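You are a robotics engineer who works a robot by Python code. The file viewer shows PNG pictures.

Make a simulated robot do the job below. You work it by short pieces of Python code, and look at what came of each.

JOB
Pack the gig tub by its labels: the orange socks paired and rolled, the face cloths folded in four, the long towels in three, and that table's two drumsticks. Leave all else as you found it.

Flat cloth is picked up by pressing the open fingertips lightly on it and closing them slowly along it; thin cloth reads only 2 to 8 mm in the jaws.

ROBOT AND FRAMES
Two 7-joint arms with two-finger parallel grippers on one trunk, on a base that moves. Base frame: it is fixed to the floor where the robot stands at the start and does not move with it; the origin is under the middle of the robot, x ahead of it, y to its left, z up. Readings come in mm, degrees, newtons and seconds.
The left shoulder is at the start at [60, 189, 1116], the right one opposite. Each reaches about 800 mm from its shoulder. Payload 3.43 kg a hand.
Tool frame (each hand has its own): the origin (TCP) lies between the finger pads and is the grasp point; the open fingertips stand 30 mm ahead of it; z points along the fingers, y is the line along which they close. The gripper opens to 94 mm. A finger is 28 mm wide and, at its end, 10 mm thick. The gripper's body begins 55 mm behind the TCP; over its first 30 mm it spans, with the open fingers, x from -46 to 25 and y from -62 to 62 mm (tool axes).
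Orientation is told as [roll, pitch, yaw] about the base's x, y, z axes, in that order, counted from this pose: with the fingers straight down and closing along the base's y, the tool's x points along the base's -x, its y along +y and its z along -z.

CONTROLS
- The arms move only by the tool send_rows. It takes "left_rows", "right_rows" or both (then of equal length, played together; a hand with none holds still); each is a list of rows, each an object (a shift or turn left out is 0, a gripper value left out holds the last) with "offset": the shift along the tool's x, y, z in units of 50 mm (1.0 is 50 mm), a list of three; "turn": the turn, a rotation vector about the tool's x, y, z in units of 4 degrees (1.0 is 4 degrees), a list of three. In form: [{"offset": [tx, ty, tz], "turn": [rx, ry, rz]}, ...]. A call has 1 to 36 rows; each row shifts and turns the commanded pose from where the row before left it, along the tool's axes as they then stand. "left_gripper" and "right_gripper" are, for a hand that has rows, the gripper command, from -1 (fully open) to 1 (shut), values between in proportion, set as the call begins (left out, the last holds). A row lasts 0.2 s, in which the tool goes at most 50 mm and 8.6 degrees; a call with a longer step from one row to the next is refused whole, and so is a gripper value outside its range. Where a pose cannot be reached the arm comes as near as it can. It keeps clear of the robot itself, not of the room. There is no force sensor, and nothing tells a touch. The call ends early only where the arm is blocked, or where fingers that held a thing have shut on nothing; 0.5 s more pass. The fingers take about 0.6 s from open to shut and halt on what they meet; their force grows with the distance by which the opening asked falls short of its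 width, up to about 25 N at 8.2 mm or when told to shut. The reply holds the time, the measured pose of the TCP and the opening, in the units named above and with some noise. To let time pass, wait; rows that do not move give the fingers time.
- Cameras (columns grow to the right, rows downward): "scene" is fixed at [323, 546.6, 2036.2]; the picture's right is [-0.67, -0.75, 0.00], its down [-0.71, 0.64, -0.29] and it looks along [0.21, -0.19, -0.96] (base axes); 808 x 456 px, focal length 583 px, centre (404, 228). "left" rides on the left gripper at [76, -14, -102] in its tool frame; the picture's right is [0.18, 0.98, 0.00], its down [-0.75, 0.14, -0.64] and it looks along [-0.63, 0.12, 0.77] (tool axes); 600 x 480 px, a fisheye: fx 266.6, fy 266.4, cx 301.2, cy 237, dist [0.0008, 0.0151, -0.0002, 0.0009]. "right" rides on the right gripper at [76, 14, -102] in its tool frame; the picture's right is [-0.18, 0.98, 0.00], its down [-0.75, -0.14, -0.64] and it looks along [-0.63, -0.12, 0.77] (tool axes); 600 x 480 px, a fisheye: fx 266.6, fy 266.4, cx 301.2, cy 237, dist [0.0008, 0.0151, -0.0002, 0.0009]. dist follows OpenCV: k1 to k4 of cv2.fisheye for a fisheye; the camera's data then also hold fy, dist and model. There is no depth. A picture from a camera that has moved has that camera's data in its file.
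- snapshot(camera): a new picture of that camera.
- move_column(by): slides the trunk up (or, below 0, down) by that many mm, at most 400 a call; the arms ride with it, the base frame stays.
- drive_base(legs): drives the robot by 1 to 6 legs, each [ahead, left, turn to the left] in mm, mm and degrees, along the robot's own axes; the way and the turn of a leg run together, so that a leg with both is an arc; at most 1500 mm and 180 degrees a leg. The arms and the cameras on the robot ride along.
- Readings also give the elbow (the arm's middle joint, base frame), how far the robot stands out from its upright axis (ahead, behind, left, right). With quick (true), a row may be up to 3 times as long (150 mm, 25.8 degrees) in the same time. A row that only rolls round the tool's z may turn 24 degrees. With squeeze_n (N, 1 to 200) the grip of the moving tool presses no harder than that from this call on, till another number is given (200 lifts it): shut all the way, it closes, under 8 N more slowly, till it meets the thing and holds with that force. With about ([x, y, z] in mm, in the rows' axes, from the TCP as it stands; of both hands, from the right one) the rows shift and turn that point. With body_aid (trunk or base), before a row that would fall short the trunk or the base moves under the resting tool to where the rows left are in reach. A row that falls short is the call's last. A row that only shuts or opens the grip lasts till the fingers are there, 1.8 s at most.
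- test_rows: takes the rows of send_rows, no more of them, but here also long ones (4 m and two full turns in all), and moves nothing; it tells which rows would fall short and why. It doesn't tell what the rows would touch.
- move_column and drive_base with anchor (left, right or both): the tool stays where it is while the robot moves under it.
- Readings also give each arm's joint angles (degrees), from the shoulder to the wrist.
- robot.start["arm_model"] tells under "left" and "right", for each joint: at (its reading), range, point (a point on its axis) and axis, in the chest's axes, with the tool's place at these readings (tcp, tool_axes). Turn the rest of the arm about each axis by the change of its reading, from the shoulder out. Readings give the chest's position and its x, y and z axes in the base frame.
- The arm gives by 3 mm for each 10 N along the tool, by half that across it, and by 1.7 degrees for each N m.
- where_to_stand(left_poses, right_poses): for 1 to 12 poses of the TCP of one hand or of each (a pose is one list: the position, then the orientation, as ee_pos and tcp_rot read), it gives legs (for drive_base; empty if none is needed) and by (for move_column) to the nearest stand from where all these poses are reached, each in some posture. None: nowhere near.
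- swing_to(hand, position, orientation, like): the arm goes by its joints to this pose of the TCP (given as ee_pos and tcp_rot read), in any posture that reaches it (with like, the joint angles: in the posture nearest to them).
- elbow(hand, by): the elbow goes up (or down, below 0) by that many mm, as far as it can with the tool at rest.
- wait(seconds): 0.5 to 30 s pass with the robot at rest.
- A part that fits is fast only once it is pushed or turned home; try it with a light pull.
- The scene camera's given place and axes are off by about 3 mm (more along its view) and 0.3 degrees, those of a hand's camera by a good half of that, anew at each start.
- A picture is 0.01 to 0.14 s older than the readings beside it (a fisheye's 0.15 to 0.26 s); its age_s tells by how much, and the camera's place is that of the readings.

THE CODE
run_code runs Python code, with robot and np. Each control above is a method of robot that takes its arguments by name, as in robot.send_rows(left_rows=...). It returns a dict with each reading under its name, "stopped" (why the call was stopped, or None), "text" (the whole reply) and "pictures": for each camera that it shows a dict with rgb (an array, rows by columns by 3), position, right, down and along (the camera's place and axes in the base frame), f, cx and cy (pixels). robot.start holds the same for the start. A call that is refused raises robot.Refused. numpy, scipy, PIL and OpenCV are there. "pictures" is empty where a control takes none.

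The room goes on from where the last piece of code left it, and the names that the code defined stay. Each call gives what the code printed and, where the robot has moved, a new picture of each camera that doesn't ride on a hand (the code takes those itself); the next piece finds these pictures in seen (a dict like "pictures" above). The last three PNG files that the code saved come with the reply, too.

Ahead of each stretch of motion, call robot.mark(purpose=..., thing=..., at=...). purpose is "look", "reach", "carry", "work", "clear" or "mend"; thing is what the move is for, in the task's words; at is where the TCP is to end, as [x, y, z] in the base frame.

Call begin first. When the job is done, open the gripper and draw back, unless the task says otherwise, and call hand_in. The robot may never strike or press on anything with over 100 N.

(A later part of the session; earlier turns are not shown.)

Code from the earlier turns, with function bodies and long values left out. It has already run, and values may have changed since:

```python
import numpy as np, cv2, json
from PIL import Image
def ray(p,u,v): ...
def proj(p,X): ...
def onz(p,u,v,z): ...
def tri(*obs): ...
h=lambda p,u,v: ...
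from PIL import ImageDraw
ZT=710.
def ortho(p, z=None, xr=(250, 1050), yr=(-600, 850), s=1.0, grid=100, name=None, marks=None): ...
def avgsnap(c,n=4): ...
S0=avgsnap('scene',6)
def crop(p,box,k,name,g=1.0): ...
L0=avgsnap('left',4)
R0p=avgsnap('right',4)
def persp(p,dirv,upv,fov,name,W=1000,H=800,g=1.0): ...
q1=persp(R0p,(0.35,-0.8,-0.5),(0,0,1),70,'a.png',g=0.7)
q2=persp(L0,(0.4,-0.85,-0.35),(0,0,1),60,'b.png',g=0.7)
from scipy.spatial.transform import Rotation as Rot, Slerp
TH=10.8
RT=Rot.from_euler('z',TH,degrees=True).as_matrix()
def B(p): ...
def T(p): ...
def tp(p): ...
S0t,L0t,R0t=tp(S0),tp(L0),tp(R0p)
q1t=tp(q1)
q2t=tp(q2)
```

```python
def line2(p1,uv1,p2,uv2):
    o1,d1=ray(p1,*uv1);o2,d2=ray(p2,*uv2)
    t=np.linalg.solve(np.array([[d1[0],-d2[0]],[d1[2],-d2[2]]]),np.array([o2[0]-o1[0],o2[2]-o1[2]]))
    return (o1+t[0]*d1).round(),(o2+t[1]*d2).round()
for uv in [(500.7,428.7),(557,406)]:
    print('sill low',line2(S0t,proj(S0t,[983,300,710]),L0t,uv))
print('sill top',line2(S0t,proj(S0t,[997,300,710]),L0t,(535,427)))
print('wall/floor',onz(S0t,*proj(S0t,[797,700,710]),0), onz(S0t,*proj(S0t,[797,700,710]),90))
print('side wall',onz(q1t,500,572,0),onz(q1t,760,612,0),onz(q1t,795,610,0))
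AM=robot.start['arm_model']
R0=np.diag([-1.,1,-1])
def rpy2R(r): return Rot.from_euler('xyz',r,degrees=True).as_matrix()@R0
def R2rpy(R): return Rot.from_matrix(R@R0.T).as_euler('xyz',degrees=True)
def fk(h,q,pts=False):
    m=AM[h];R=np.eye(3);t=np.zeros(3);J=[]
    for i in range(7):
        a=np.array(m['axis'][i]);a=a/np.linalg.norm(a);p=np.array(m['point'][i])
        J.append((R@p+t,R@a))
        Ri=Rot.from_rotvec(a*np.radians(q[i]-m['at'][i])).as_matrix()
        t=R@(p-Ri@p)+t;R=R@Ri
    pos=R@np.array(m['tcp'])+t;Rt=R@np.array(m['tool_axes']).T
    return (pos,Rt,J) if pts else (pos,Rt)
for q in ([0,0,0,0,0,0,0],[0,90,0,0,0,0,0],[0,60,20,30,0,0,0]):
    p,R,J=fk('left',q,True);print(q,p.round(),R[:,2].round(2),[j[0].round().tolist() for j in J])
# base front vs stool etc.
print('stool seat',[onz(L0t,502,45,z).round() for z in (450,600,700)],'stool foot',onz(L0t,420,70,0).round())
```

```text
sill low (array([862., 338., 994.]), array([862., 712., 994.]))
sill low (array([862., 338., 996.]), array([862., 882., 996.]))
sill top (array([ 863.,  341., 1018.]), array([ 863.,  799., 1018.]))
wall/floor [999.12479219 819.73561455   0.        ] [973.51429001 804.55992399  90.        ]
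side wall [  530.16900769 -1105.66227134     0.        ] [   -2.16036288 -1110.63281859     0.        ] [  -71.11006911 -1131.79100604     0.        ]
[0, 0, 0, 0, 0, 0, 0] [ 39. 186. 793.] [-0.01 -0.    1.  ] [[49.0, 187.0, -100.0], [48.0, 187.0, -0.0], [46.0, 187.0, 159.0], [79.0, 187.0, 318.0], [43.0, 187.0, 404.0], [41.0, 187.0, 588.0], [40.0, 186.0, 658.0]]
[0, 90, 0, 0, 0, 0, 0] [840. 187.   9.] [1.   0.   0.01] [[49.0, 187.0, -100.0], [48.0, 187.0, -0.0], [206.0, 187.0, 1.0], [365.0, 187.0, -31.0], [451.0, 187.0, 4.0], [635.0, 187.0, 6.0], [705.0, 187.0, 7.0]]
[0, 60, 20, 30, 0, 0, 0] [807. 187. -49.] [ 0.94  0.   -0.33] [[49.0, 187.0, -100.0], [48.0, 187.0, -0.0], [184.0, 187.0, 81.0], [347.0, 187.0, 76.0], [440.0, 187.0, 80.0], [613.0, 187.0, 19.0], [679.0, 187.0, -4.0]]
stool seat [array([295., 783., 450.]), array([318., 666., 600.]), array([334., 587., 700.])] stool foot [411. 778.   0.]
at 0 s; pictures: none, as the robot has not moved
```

```python
from scipy.interpolate import PchipInterpolator
ST={}
CMD={}
def upd(r):
    for k,v in r.items():
        if k not in('pictures','text'): ST[k]=v
    return r
upd(robot.start)
def meas(h): return T(ST[h+'_ee_pos']), RT.T@rpy2R(ST[h+'_tcp_rot'])
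def sync(h=None):
    for x in ([h] if h else ['left','right']): CMD[x]=meas(x)
sync()
def ori(yaw=0,lu=0,lv=0):
    return Rot.from_rotvec(np.radians([lv,-lu,0])).as_matrix()@Rot.from_euler('z',yaw,degrees=True).as_matrix()@R0
def tip(p,R,d=30): return (np.array(p,float)-R[:,2]*d,R)
def ang(Ra,Rb): return np.degrees(Rot.from_matrix(Ra.T@Rb).magnitude())
def sample(paths,v=200,w=38,ramp=0.4,vs=None):
    # paths: {hand:[(p,R),...]} equal length, start not included
    hs=list(paths);n=len(paths[hs[0]])
    W={h:[CMD[h]]+[(np.array(p,float),R) for p,R in paths[h]] for h in hs}
    d=[max(max(np.linalg.norm(W[h][i+1][0]-W[h][i][0])/(vs[i] if vs else v),ang(W[h][i][1],W[h][i+1][1])/w,0.05) for h in hs) for i in range(n)]
    t=np.r_[0,np.cumsum(d)];D=t[-1]
    for st in np.arange(1,3,0.04):
        N=max(1,int(np.ceil((D*st+ramp)/0.2)));Tt=N*0.2;a=min(ramp,Tt/2)
        tt=np.arange(1,N+1)*0.2
        s=np.where(tt<a,tt**2/(2*a),np.where(tt>Tt-a,Tt-a-(Tt-tt)**2/(2*a),tt-a/2))/(Tt-a)*D
        s=np.clip(s,0,D);out={};ok=True
        for h in hs:
            Pp=np.array([x[0] for x in W[h]])
            pos=PchipInterpolator(t,Pp)(s) if n>1 else Pp[0]+np.outer(s/D,Pp[1]-Pp[0])
            Rs=Slerp(t,Rot.from_matrix([x[1] for x in W[h]]))(s).as_matrix()
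            out[h]=list(zip(pos,Rs));q=[CMD[h]]+out[h]
            ok&=all(np.linalg.norm(q[i+1][0]-q[i][0])<49 and ang(q[i][1],q[i+1][1])<8.5 for i in range(N))
        if ok: return out
def torows(start,seq):
    rows=[];p,R=start
    for q,Q in seq:
        rows.append({'offset':(R.T@(q-p)/50).tolist(),'turn':(np.degrees(Rot.from_matrix(R.T@Q).as_rotvec())/4).tolist()});p,R=q,Q
    return rows
def hull(h):
    s=-1 if h=='left' else 1
    pts=[((x,y,-55),3) for x in(-46,25) for y in(-62,62)]+[((x,y,-110),3) for x in(-46,30) for y in(-62,62)]
    pts+=[((80,14*s,-104),26),((0,0,-150),42),((0,0,-205),48),((0,0,0),15)]
    return pts
def clear(h,seq):
    sill=1e9;tab=1e9
    for p,R in seq:
        for c,r in hull(h):
            X=p+R@np.array(c,float)
            sill=min(sill,np.hypot(max(862-X[0],0),max(995-X[2],X[2]-1018,0))-r)
            if c!=(0,0,0): tab=min(tab,np.hypot(max(420-X[0],0),max(X[2]-ZT,0))-r)
    return round(sill),round(tab)
def gv(w): return float(np.clip(1-2*w/94,-1,1))
def show():
    for h in('left','right'):
        p,R=meas(h);print(h,p.round(1),'z',R[:,2].round(2),'y',R[:,1].round(2),'w',ST[h+'_grip_width'],'err',(p-CMD[h][0]).round(1),round(ang(R,CMD[h][1]),1),'q',np.round(ST[h+'_joint angles']).tolist())
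    b=ST['robot x, y, heading'];print('base',T([b[0],b[1],0])[:2].round(),round(b[2]-TH,1),'chest z',ST['chest position'][2],'t',ST['time'])
def play(seqs,gl=None,gr=None,test=False,**kw):
    N=len(next(iter(seqs.values())))
    for h in seqs:
        c=clear(h,seqs[h])
        if test or c[0]<12 or c[1]<8: print(h,'rows',N,'clear sill,table',c)
        if not test and (c[0]<3 or c[1]<2) and not kw.pop('force',False): raise Exception('clearance')
    if test:
        k=int(np.ceil(N/36));idx=list(range(N-1,-1,-k))[::-1]
        r=robot.test_rows(**{h+'_rows':torows(CMD[h],[seqs[h][i] for i in idx]) for h in seqs});print(r['text']);return r
    nc=int(np.ceil(N/36));cuts=np.linspace(0,N,nc+1).round().astype(int)
    for a,b in zip(cuts[:-1],cuts[1:]):
        args={h+'_rows':torows(CMD[h],seqs[h][a:b]) for h in seqs}
        if gl is not None and a==0: args['left_gripper']=gv(gl)
        if gr is not None and a==0: args['right_gripper']=gv(gr)
        r=upd(robot.send_rows(**args,**kw))
        for h in seqs: CMD[h]=seqs[h][b-1]
        if r['stopped']:
            print('STOPPED',r['stopped']);sync();show();raise Exception('stopped')
    return r
def go(L=None,R=None,v=200,w=38,ramp=0.4,vs=None,**kw):
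    paths={}
    if L: paths['left']=L
    if R: paths['right']=R
    return play(sample(paths,v,w,ramp,vs),**kw)
def grip(gl=None,gr=None,n=1,**kw):
    seqs={}
    if gl is not None: seqs['left']=[CMD['left']]*n
    if gr is not None: seqs['right']=[CMD['right']]*n
    return play(seqs,gl=gl,gr=gr,**kw)
def mark(purpose,thing,at): robot.mark(purpose=purpose,thing=thing,at=[round(float(x),1) for x in B(at)])
def basepose():
    b=ST['robot x, y, heading'];return T([b[0],b[1],0])[:2],b[2]-TH
def snap(c,n=3): return tp(avgsnap(c,n))
for z in (950,1000,1050): print('chest front',z,onz(S0,643,300,z).round(),onz(S0,700,243,z).round())
for z in (200,250): print('base corners',z,onz(R0p,215,40,z).round(),onz(R0p,338,15,z).round(),onz(R0p,200,0,z).round(),onz(S0,600,450,z).round(),onz(S0,519,352,z).round())
ortho(S0t,z=717,xr=(820,930),yr=(200,640),s=4,grid=50,name='a.png')
ortho(R0t,z=717,xr=(400,600),yr=(-200,260),s=3.5,grid=50,name='b.png')
ortho(S0t,z=717,xr=(400,600),yr=(-200,260),s=3.5,grid=50,name='c.png')
```

```text
chest front 950 [162.  90. 950.] [162. -76. 950.]
chest front 1000 [ 169.  111. 1000.] [ 170.  -47. 1000.]
chest front 1050 [ 176.  132. 1050.] [ 177.  -19. 1050.]
base corners 200 [ 166. -197.  200.] [169. 182. 200.] [  20. -211.  200.] [-163.  205.  200.] [198. 182. 200.]
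base corners 250 [ 172. -182.  250.] [175. 175. 250.] [  34. -196.  250.] [-150.  214.  250.] [201. 192. 250.]
at 0 s; pictures: a.png, b.png, c.png
```

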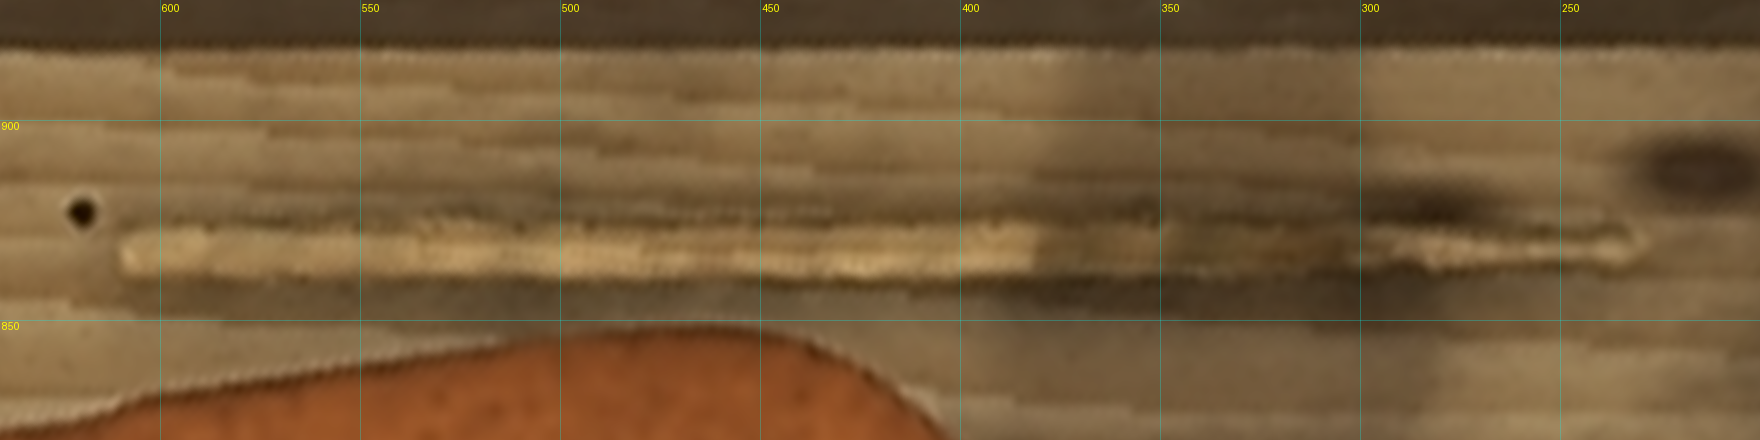

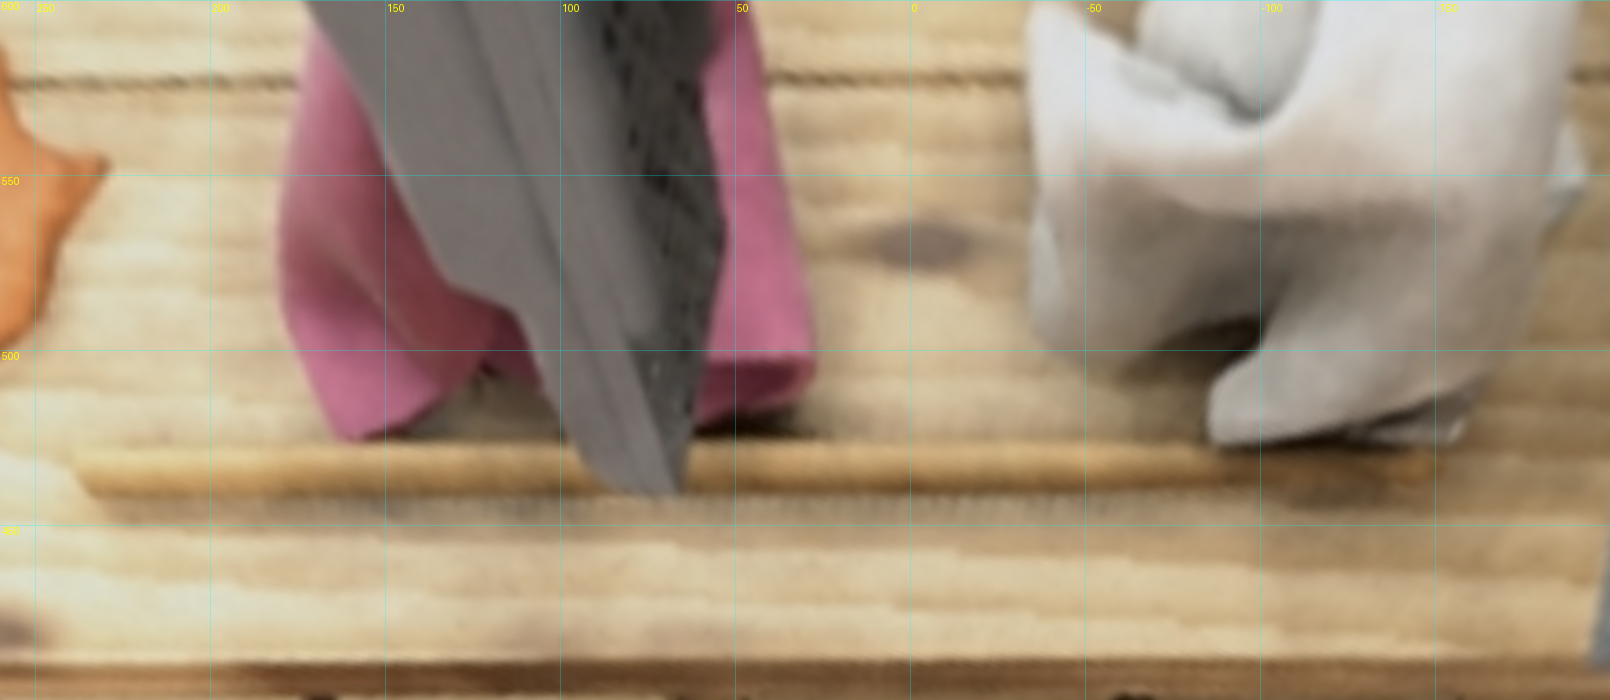

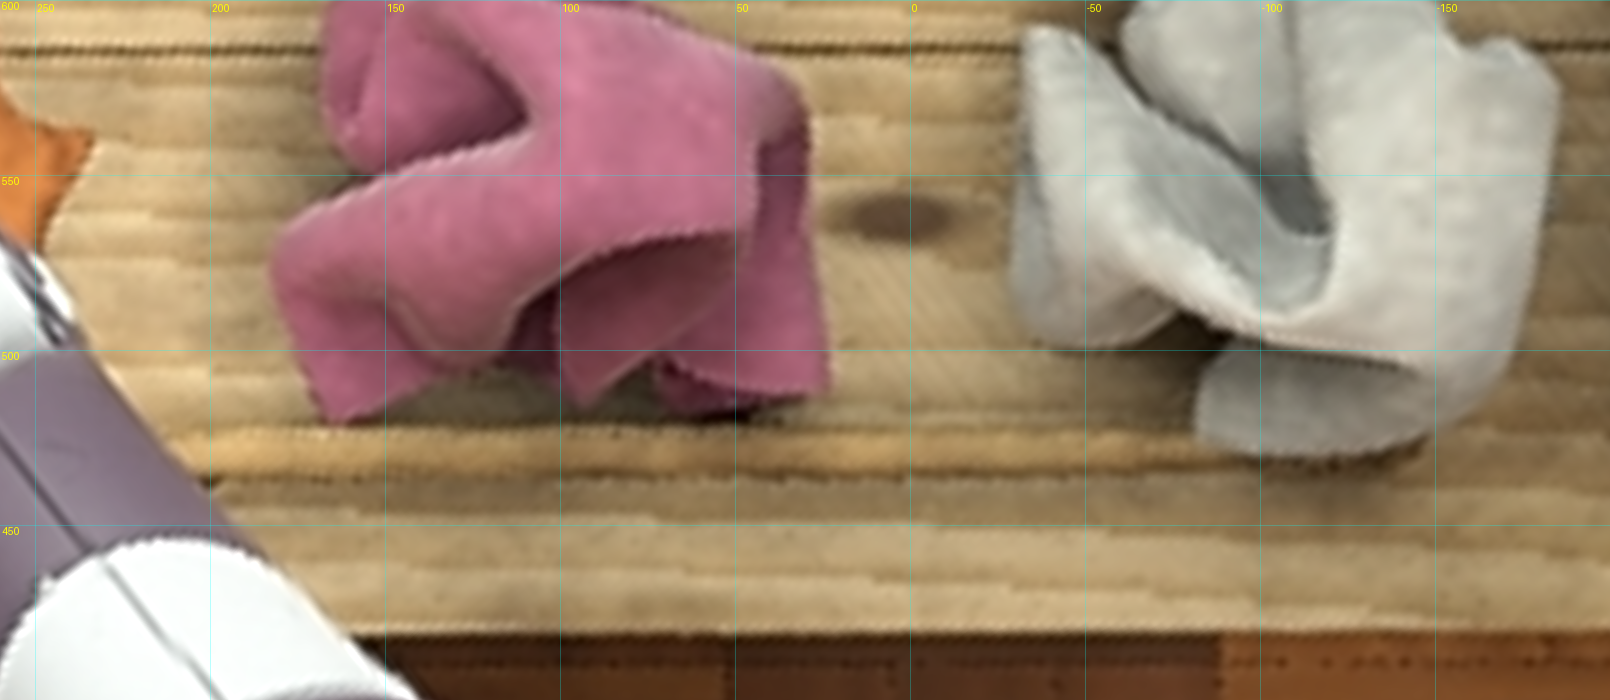

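```python
def drive(u,v,hd=0,**kw):
    p,h=basepose();dth=np.radians(hd-h);a=np.radians(h)+dth/2
    d=np.array([u,v])-p;c,s=np.cos(a),np.sin(a)
    leg=[float(c*d[0]+s*d[1]),float(-s*d[0]+c*d[1]),float(hd-h)]
    if abs(leg[2])<0.7: leg[2]=0.
    r=upd(robot.drive_base(legs=[leg],**kw));sync()
    if r['stopped']: print('STOPPED',r['stopped'])
    return r
def column(by,**kw):
    r=upd(robot.move_column(by=by,**kw));sync()
    if r['stopped']: print('STOPPED',r['stopped'])
mark('reach','drumsticks',(866,430,741))
r=drive(200,230,0)
column(-100)
show()
S1=snap('scene');L1=snap('left');R1=snap('right')
Image.fromarray(np.hstack([L1['rgb'],R1['rgb']])).resize((1800,720),Image.LANCZOS).save('a.png')
```

```text
left [583.8 649.  808.7] z [-0.01 -0.01 -1.  ] y [-0.    1.   -0.01] w 94.0 err [0. 0. 0.] 0.0 q [35.0, 30.0, 22.0, 96.0, 0.0, 33.0, -35.0]
right [541.6 276.3 874.5] z [-0.01 -0.01 -1.  ] y [-0.01  1.   -0.01] w 94.0 err [0. 0. 0.] 0.0 q [-40.0, 20.0, 18.0, 105.0, 0.0, 38.0, 39.0]
base [196. 230.] 0.1 chest z 1015.7 t 4.2
at 4 s; pictures: scene, a.png
```

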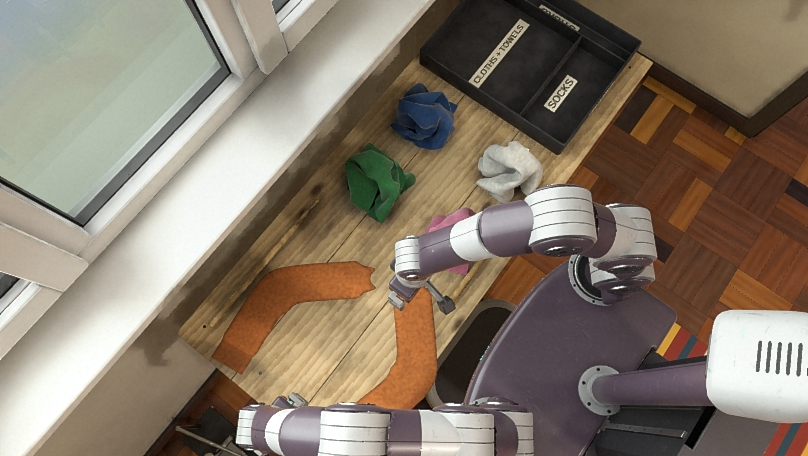

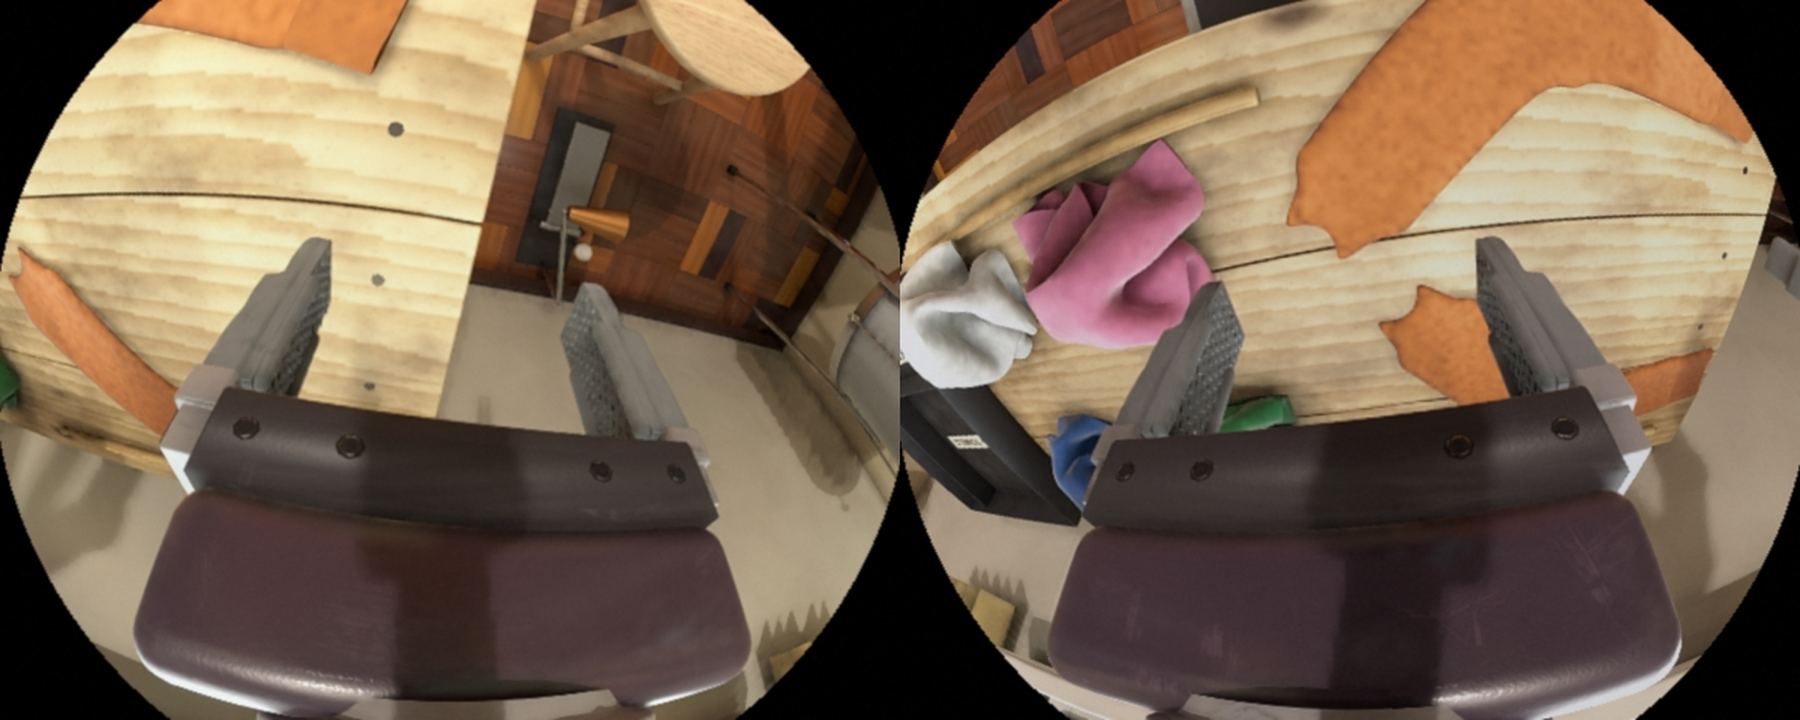

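```python
def blob(p,u,v,r=6):
    g=p['rgb'].astype(float).mean(2);u0,v0=int(round(u)),int(round(v))
    w=g[v0-r:v0+r+1,u0-r:u0+r+1];m=np.clip(np.median(w)-w-0.3*(np.median(w)-w.min()),0,None)
    V,U=np.mgrid[v0-r:v0+r+1,u0-r:u0+r+1];return p,(U*m).sum()/m.sum(),(V*m).sum()/m.sum()
n1=[blob(L0t,488,189,4),blob(L1,395/1.5,129/1.5,9),blob(S0t,319,421.5,4),blob(R1,(1745-900)/1.5,170/1.5,4)]
n2=[blob(L0t,470,233,4),blob(L1,378/1.5,280/1.5,8),blob(S0t,289.5,397,4),blob(R1,(1724-900)/1.5,255/1.5,4)]
for n in(n1,n2):
    print(tri(n[0],n[1]),tri(n[1],n[3]),tri(n[0],n[1],n[3]),[onz(*x,710).round(1) for x in n])
print('toe',tri((L0t,244.3,214.8),(R0t,492.3,195.3),(R1,(1342-900)/1.5,258/1.5)))
print('cuff',tri((L0t,491,175),(L1,373/1.5,74/1.5)))
print('stick',onz(R1,(1257-900)/1.5,97/1.5,717),onz(R1,(1000-900)/1.5,199/1.5,717))
RL=ori(-90,8);RR=ori(90)
go(L=[tip((780,470,770),ori(-70,8)),tip((866,425,742),RL),tip((866,425,712),RL)],R=[tip((500,100,840),ori(60)),tip((468,-3,790),RR),tip((468,-3,712),RR)],test=True)
```

```text
(array([536.2, 612.8, 717.7]), [1.0, 1.0]) (array([535.8, 612.4, 716.6]), [1.5, 1.5]) (array([535.6, 612.7, 717.1]), [0.7, 1.6, 1.4]) [array([539.1, 620. , 710. ]), array([538.2, 611.5, 710. ]), array([543.1, 619.4, 710. ]), array([536. , 620.5, 710. ])]
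(array([619.6, 613. , 717.5]), [1.1, 1.1]) (array([619.5, 612.7, 716.7]), [1.6, 1.6]) (array([619.2, 612.9, 716.8]), [0.6, 1.9, 1.5]) [array([624.2, 619.6, 710. ]), array([625.2, 611.9, 710. ]), array([626.6, 619.8, 710. ]), array([621.5, 620. , 710. ])]
toe (array([585.5, 260.2, 720.3]), [1.8, 1.2, 2.0])
cuff (array([510.2, 600.7, 726.7]), [1.8, 1.8])
stick [464.42210742 228.07881576 717.        ] [458.13850212 -12.48358311 717.        ]
left rows 18 clear sill,table (-13, 75)
right rows 18 clear sill,table (262, 84)
every row is in reach
at 4 s; pictures: scene
```

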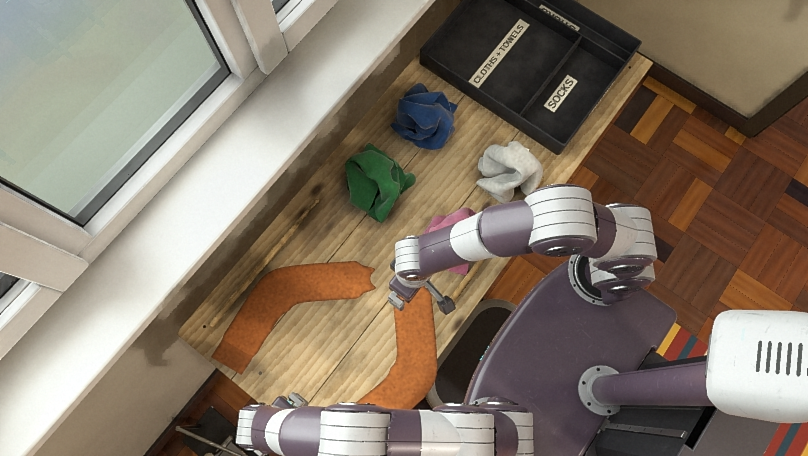

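```python
from scipy.optimize import least_squares
ZT=717.
obs=[(np.array([535.6,612.7,717]),n1[2][1:]),(np.array([619.2,612.9,717]),n2[2][1:])]
k0=blob(R0t,352.5,210,10);ks=blob(S0t,486,206,8);print(onz(*k0,ZT),onz(*ks,ZT))
obs.append((onz(*k0,ZT),ks[1:]))
n3=blob(L1,370/1.5,386/1.5,6);n3s=blob(S0t,260,373,4);print(onz(*n3,ZT),onz(*n3s,ZT));obs.append((onz(*n3,ZT),n3s[1:]))
for hp,huv,suv in [(R1,((1342-900)/1.5,258/1.5),(399.8,278.2)),(R1,((1287-900)/1.5,223/1.5),(420.2,276.2)),(R1,((1421-900)/1.5,286/1.5),(375.5,287.8)),(R1,((1380-900)/1.5,324/1.5),(375,269.2))]:
    X=onz(hp,*huv,ZT+4);print(X.round(1),onz(S0t,*suv,ZT+4).round(1));obs.append((X,suv))
def adj(p,x):
    q=dict(p);Rm=Rot.from_rotvec(np.radians(x[3:])).as_matrix()
    q['position']=p['position']+x[:3]
    for k in('right','down','along'): q[k]=Rm@p[k]
    return q
def res(x):
    q=adj(S0t,x);return np.r_[np.concatenate([(proj(q,X)-np.array(uv))/0.9 for X,uv in obs]),x[:2]/3,x[2]/6,x[3:]/0.3]
sol=least_squares(res,np.zeros(6));XS=sol.x;print(XS.round(2),(res(XS)[:-6]*0.9*2.3).round(1))
def snap(c,n=3):
    p=tp(avgsnap(c,n));return adj(p,XS) if c=='scene' else p
S0c=adj(S0t,XS)
for n,pt in dict(farstick=(867,425,717),nearstick=(471,0,717),nearedge=(420,0,710),faredge=(921,300,710)).items():
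    print(n,onz(S0c,*proj(S0t,pt),pt[2]+7).round(1))
print('near stick R0,R1',onz(R0t,*proj(R0t,(466.5,0,717)),724).round(1),onz(R1,(1000-900)/1.5,199/1.5,724).round(1))
for n,(u,v) in dict(nl=(564.5,144),fl=(420.5,49.5),nr=(641.3,42)).items(): print(n,onz(S0c,u,v,779).round())
for n,(u,v) in dict(div_l=(520.5,114.5),div_r=(581,35.5),sd_near=(624,60),sd_far=(505,0)).items(): print(n,onz(S0c,u,v,770).round())
print('sill low',line2(S0c,proj(S0t,[983,300,710]),L0t,(500.7,428.7)))
```

```text
[529.02251141  -3.33398379 717.        ] [537.14452205   2.11466821 717.        ]
[704.67860467 612.95229201 717.        ] [709.36600659 619.34103929 717.        ]
[585.4 258.3 721. ] [593.4 265.3 721. ]
[552.  226.8 721. ] [559.1 233.1 721. ]
[617.4 311.4 721. ] [623.9 316.8 721. ]
[646.5 276.6 721. ] [651.7 283.4 721. ]
[-1.12 -1.05  0.8  -0.19  0.22 -0.16] [ 0.9  0.6  0.3  0.2 -0.   1.1 -1.1 -0.9  1.6  0.   0.4 -0.1 -0.6  0.4
 -0.8 -1.4]
farstick [858.1 418.6 724. ]
nearstick [463.3  -3.9 724. ]
nearedge [412.4  -3.9 717. ]
faredge [911.5 294.1 717. ]
near stick R0,R1 [4.628e+02 2.000e-01 7.240e+02] [458.3  -4.4 724. ]
nl [ 466. -223.  779.]
fl [ 889. -221.  779.]
nr [ 464. -574.  779.]
div_l [ 593. -229.  770.]
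div_r [ 595. -505.  770.]
sd_near [ 472. -510.  770.]
sd_far [ 808. -476.  770.]
sill low (array([856., 332., 995.]), array([856., 707., 995.]))
at 4 s; pictures: none, as the robot has not moved
```

```python
def hull(h):
    s=-1 if h=='left' else 1
    pts=[((x,y,-55),3) for x in(-46,25) for y in(-62,62)]+[((x,y,-110),3) for x in(-46,30) for y in(-62,62)]
    pts+=[((80,14*s,-104),26),((0,0,-150),40),((0,0,-205),40),((0,0,0),15)]
    return pts
def clear(h,seq):
    sill=1e9;tab=1e9
    for p,R in seq:
        for c,r in hull(h):
            X=p+R@np.array(c,float)
            sill=min(sill,np.hypot(max(856-X[0],0),max(995-X[2],X[2]-1018,0))-r)
            if c!=(0,0,0): tab=min(tab,np.hypot(max(412-X[0],0),max(X[2]-ZT,0))-r)
    return round(sill),round(tab)
mark('reach','drumsticks',(852,402,780))
go(L=[tip((760,480,770),ori(-60,12)),tip((850,402,748),ori(-90,16))],R=[tip((490,100,840),ori(60)),tip((462,-5,765),ori(90))],gl=32,gr=32)
show()
L2=snap('left');R2=snap('right')
def handview(name='a.png',L=None,R=None,k=1.5):
    ims=[(x if x is not None else snap(c))['rgb'] for c,x in(('left',L),('right',R))]
    Image.fromarray(np.hstack(ims)).resize((int(1200*k),int(480*k)),Image.LANCZOS).save(name)
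handview('a.png',L2,R2)
ortho(L2,z=724,xr=(800,920),yr=(300,600),s=4,grid=20,name='b.png')
ortho(R2,z=724,xr=(400,540),yr=(-170,130),s=4,grid=20,name='c.png')
```

```text
left [841.1 402.5 778.1] z [ 0.28 -0.   -0.96] y [0.96 0.01 0.28] w 31.7 err [-0.6  0.5  1.3] 0.3 q [-2.0, 58.0, 12.0, 60.0, -1.0, 34.0, -87.0]
right [461.   -6.5 794.8] z [ 0.  0. -1.] y [-1.  0. -0.] w 31.6 err [-1.  -1.5 -0.2] 0.2 q [13.0, 6.0, 37.0, 132.0, 1.0, 5.0, -104.0]
base [196. 230.] 0.1 chest z 1015.7 t 8.2
at 8 s; pictures: scene, a.png, b.png, c.png
```

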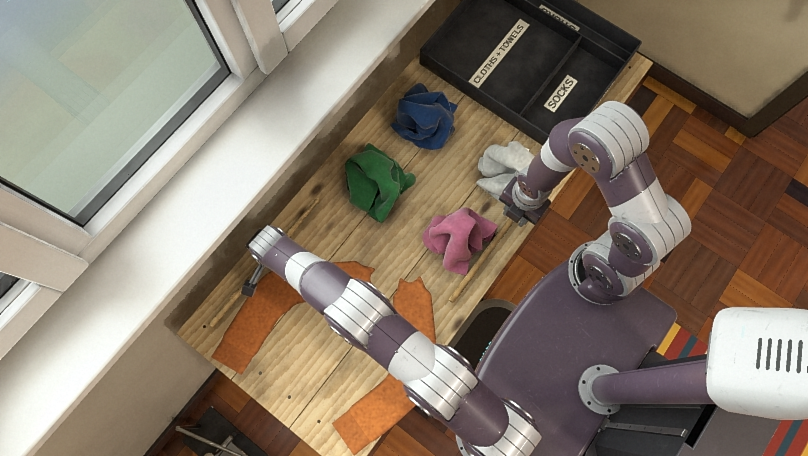

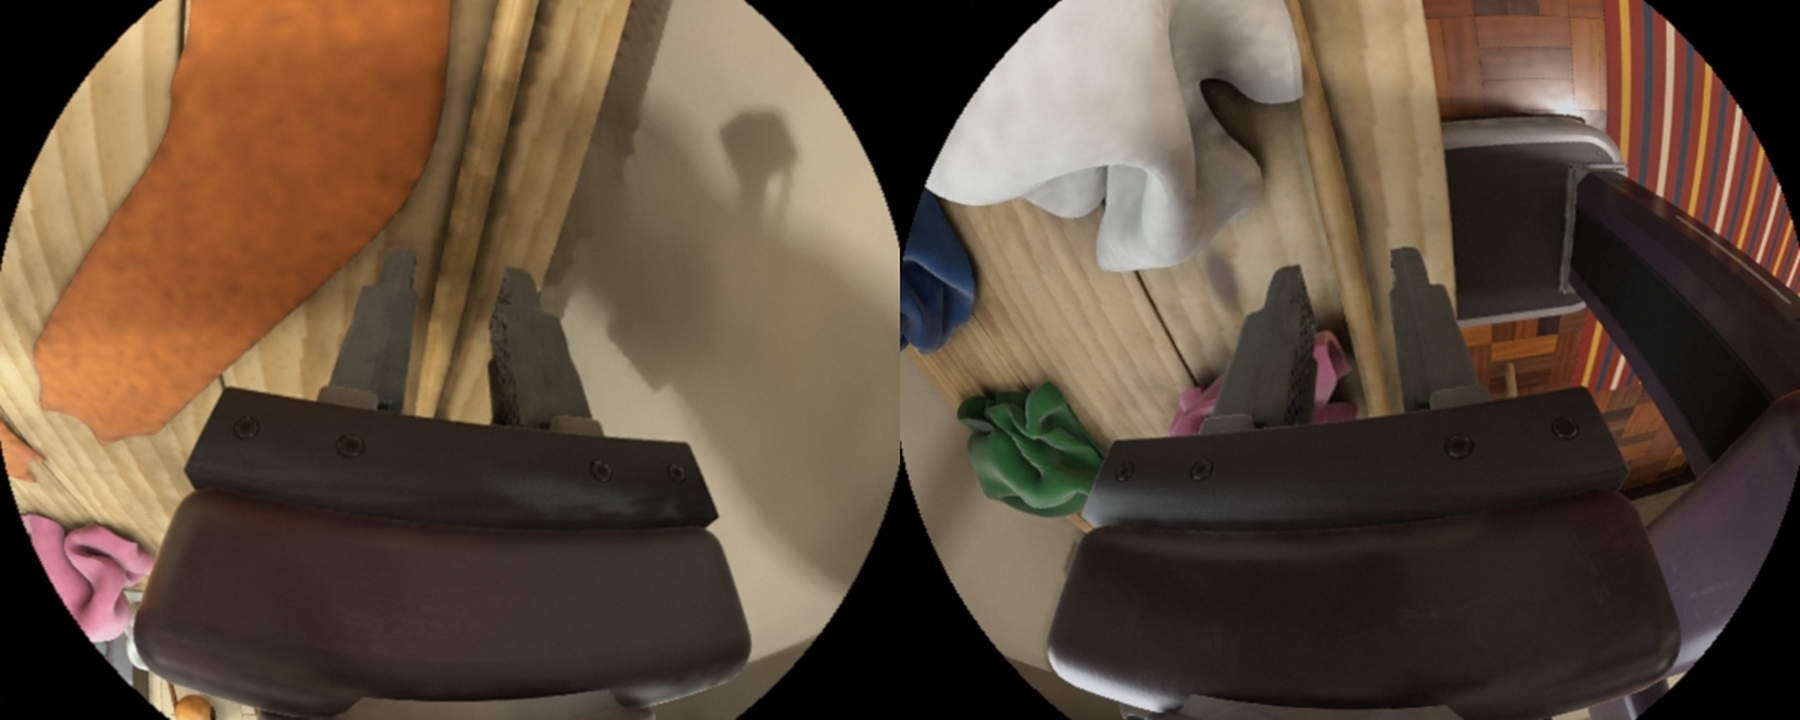

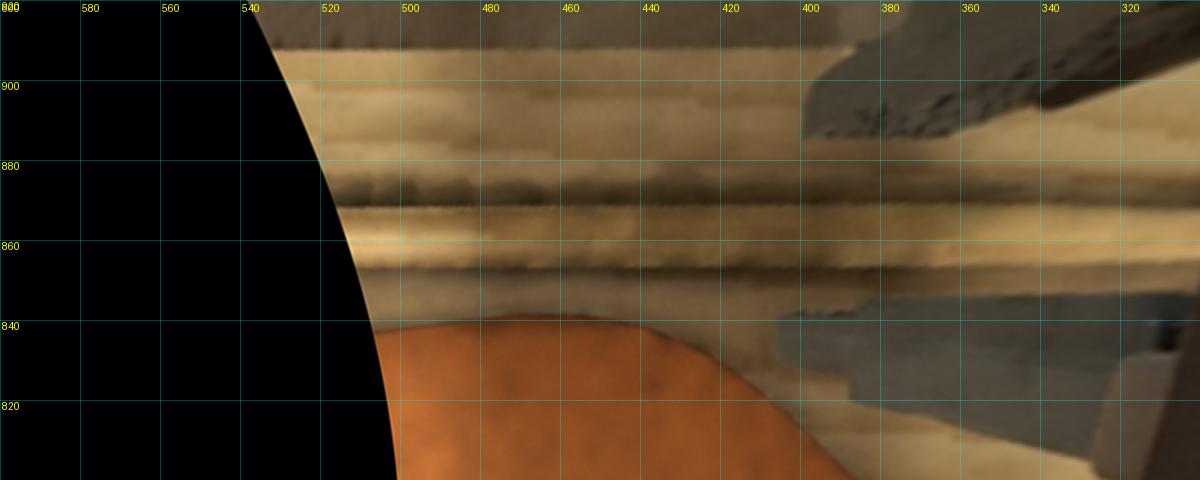

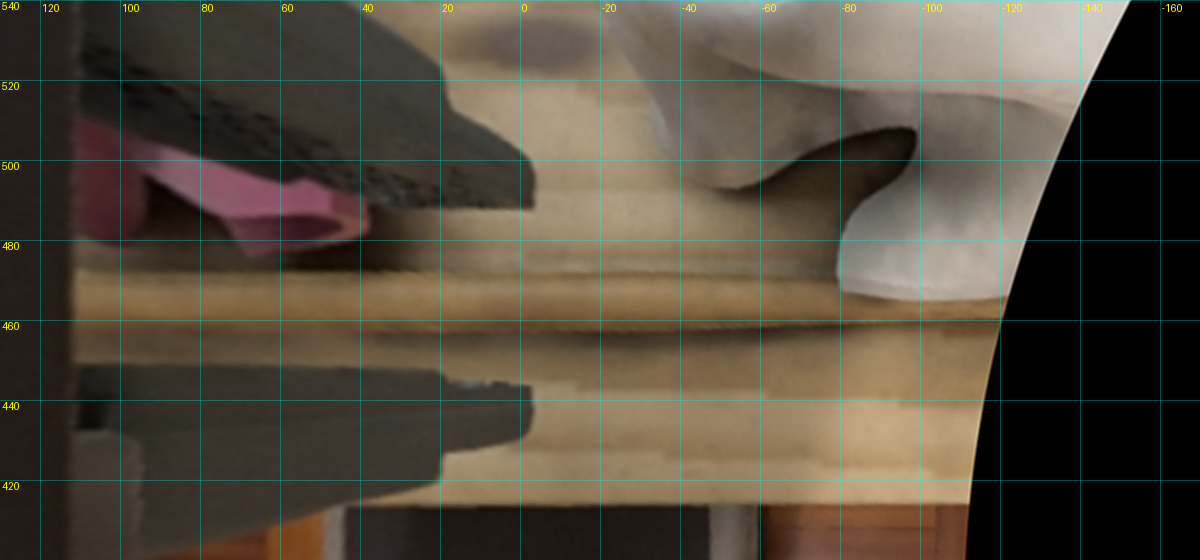

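```python
mark('reach','drumsticks',(856,398,749))
go(L=[tip((859,399,731),ori(-90,11)),tip((860,398,718.5),ori(-90,7))],R=[tip((464,-5,735),ori(90)),tip((464,-5,717.5),ori(90))],v=70,w=15)
show()
grip(0,0,squeeze_n=20)
show()
handview()
```

```text
left rows 6 clear sill,table (10, 75)
left [855.2 398.4 750.1] z [ 0.12  0.   -0.99] y [0.99 0.01 0.12] w 31.9 err [-1.1  0.4  1.8] 0.3 q [-2.0, 77.0, 4.0, 37.0, -0.0, 56.0, -88.0]
right [463.2  -6.5 749.2] z [-0.  0. -1.] y [-1.  0.  0.] w 31.6 err [-0.8 -1.5  1.7] 0.3 q [13.0, 16.0, 42.0, 126.0, -0.0, -4.0, -102.0]
base [196. 230.] 0.1 chest z 1019.7 t 9.9
left rows 1 clear sill,table (10, 75)
STOPPED stopped in row 1 (right hand): the arm was blocked; the commanded pose is now the measured one
left [855.7 398.9 748.9] z [ 0.12  0.   -0.99] y [0.99 0.01 0.12] w 13.0 err [0. 0. 0.] 0.0 q [-2.0, 78.0, 2.0, 37.0, -0.0, 56.0, -88.0]
right [464.5  -6.1 749.2] z [-0.01  0.   -1.  ] y [-1.    0.    0.01] w 19.8 err [0. 0. 0.] 0.0 q [13.0, 16.0, 41.0, 126.0, -1.0, -4.0, -102.0]
base [196. 230.] 0.1 chest z 1019.1 t 10.7
Traceback (most recent call last):
  File "code12", line 5, in <module>
    grip(0,0,squeeze_n=20)
    ~~~~^^^^^^^^^^^^^^^^^^
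  File "code7", line 87, in grip
    return play(seqs,gl=gl,gr=gr,**kw)
  File "code7", line 76, in play
    print('STOPPED',r['stopped']);sync();show();raise Exception('stopped')
                                                ^^^^^^^^^^^^^^^^^^^^^^^^^^
Exception: stopped
at 11 s; pictures: scene
```

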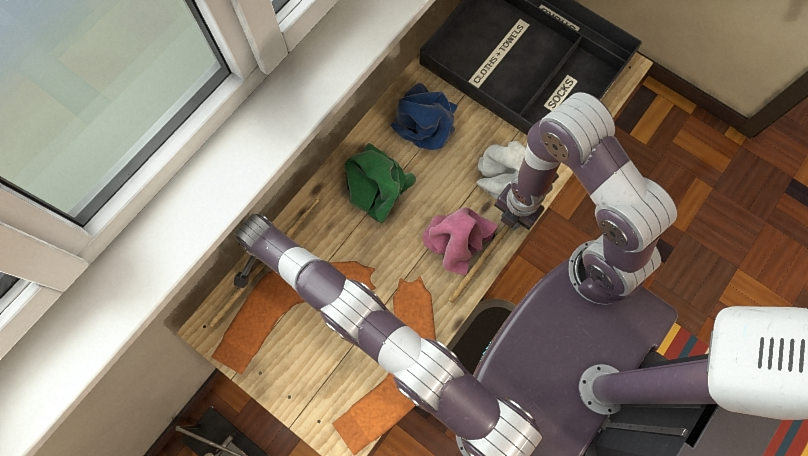

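```python
handview()
r=upd(robot.snapshot(camera='right'));print(r['text'])
```

```text
taken
at 11 s; pictures: a.png
```

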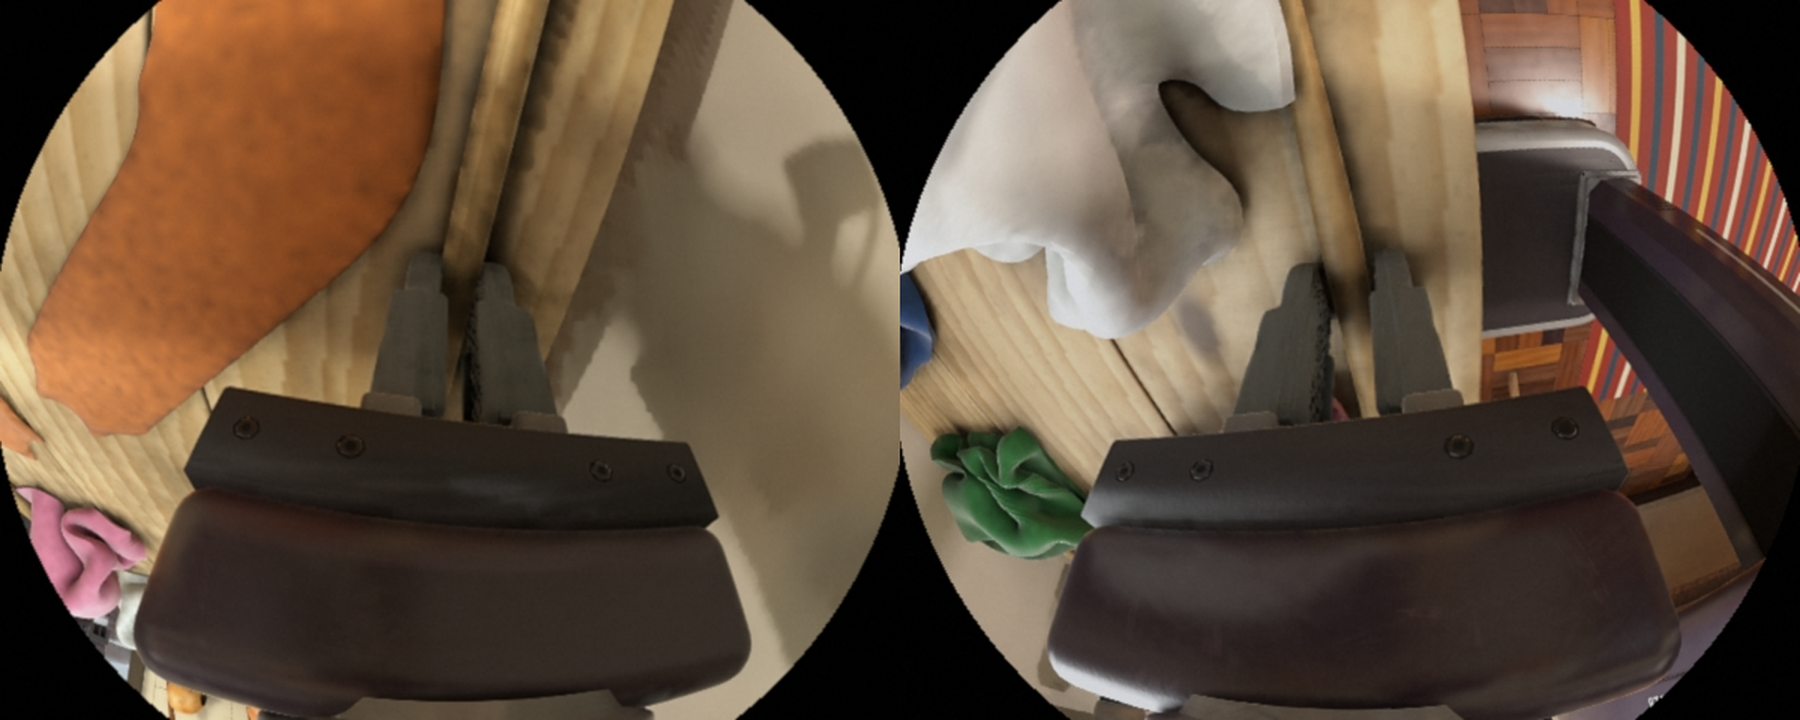

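```python
mark('reach','drumsticks',(464,-5,751.5))
go(R=[((464.5,-6,751.3),ori(90))],gr=0,squeeze_n=25)
show()
handview()
```

```text
left [855.5 398.9 748.9] z [ 0.11  0.   -0.99] y [0.99 0.01 0.11] w 13.0 err [-0.2 -0.1  0. ] 0.1 q [-2.0, 78.0, 2.0, 38.0, -0.0, 56.0, -88.0]
right [464.2  -6.2 750.9] z [-0.01  0.   -1.  ] y [-1.    0.    0.01] w 13.0 err [-0.3 -0.2 -0.4] 0.3 q [13.0, 16.0, 41.0, 127.0, -1.0, -4.0, -102.0]
base [196. 230.] 0.1 chest z 1019.3 t 11.5
at 12 s; pictures: scene, a.png
```

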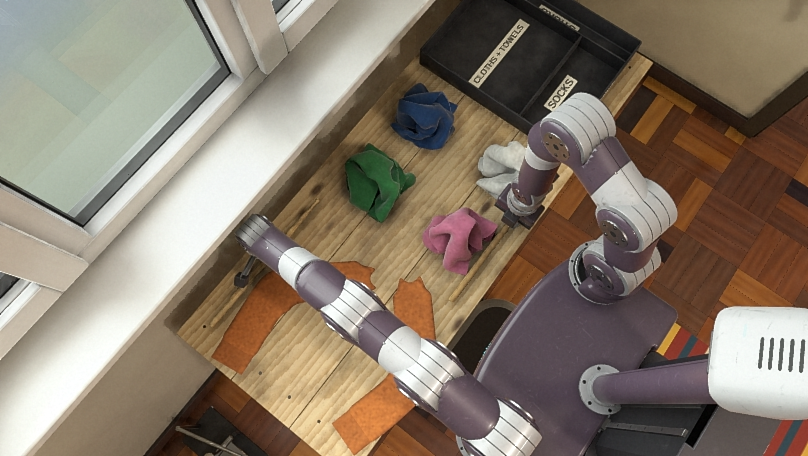

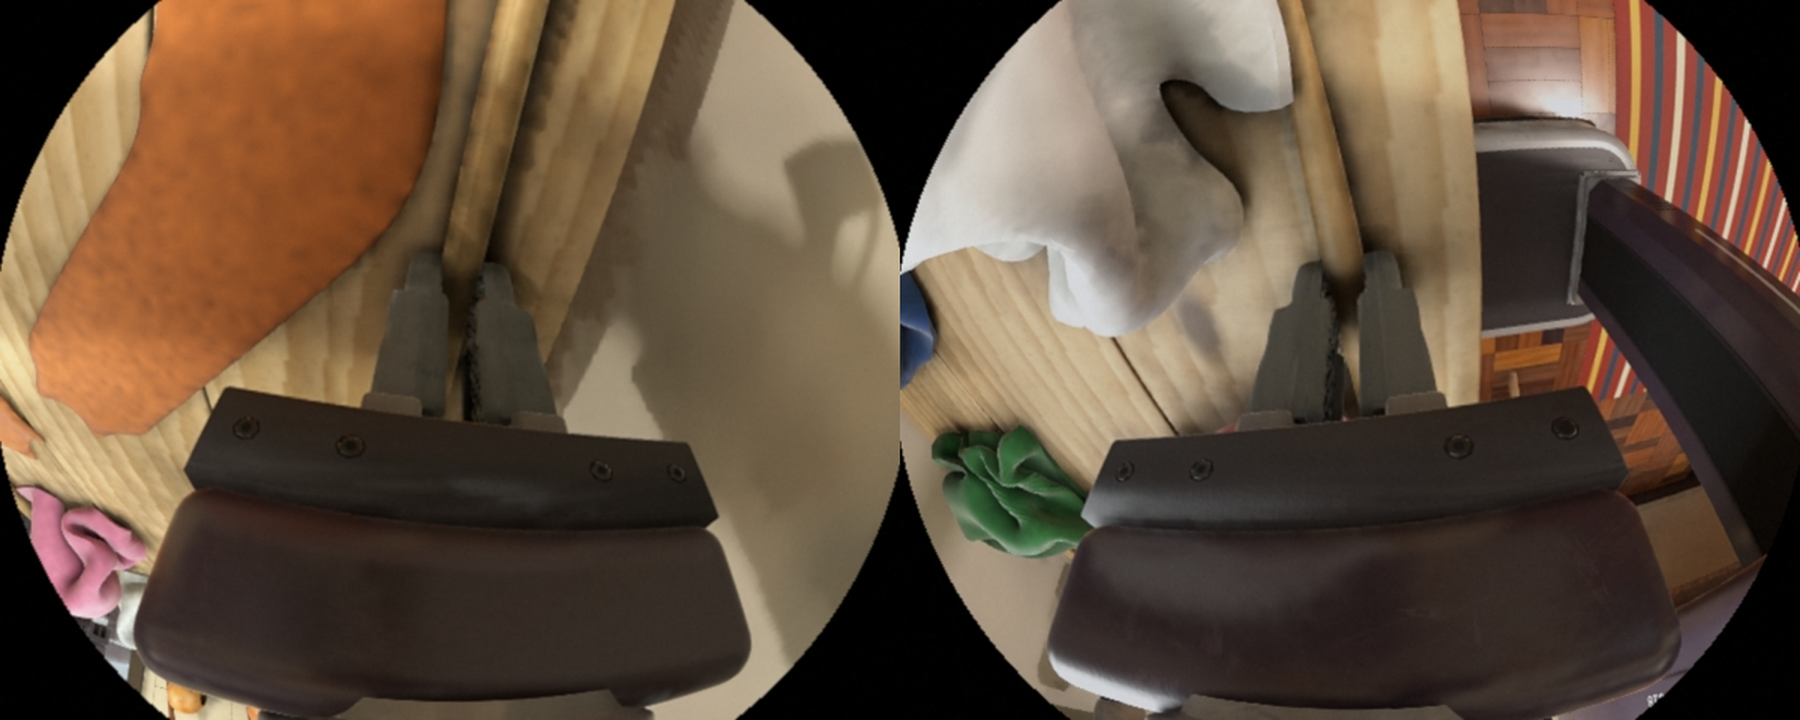

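```python
ZT=719.
mark('carry','drumsticks',(600,-540,880))
go(L=[tip((850,398,736),ori(-90,11)),tip((770,390,810),ori(-85,8)),tip((640,370,860),ori(0))],
   R=[tip((446,0,728),ori(90)),tip((455,15,830),ori(85)),tip((600,90,860),ori(0))],vs=[60,180,200])
show()
if min(ST['left_grip_width'],ST['right_grip_width'])>10:
    drive(175,-400,0);show()
handview()
```

```text
left rows 18 clear sill,table (9, 75)
left [638.5 369.2 890.1] z [-0.  0. -1.] y [0. 1. 0.] w 12.9 err [-1.5 -0.8  0.1] 0.2 q [-7.0, 17.0, 23.0, 97.0, -0.0, 43.0, 7.0]
right [599.1  89.8 890.2] z [-0.  0. -1.] y [-0.  1.  0.] w 13.0 err [-0.9 -0.2  0.2] 0.2 q [-8.0, 15.0, 17.0, 111.0, 0.0, 37.0, 8.0]
base [196. 230.] 0.1 chest z 1019.4 t 16.3
left [ 615.7 -268.   889.7] z [ 0.   -0.01 -1.  ] y [ 0.01  1.   -0.01] w 12.9 err [0. 0. 0.] 0.0 q [-7.0, 17.0, 23.0, 97.0, 0.0, 42.0, 7.0]
right [ 575.1 -547.6  890.3] z [ 0.  0. -1.] y [0.01 1.   0.  ] w 13.0 err [0. 0. 0.] 0.0 q [-8.0, 15.0, 17.0, 111.0, 0.0, 37.0, 8.0]
base [ 174. -406.] -0.2 chest z 1019.2 t 20.0
at 20 s; pictures: scene, a.png
```

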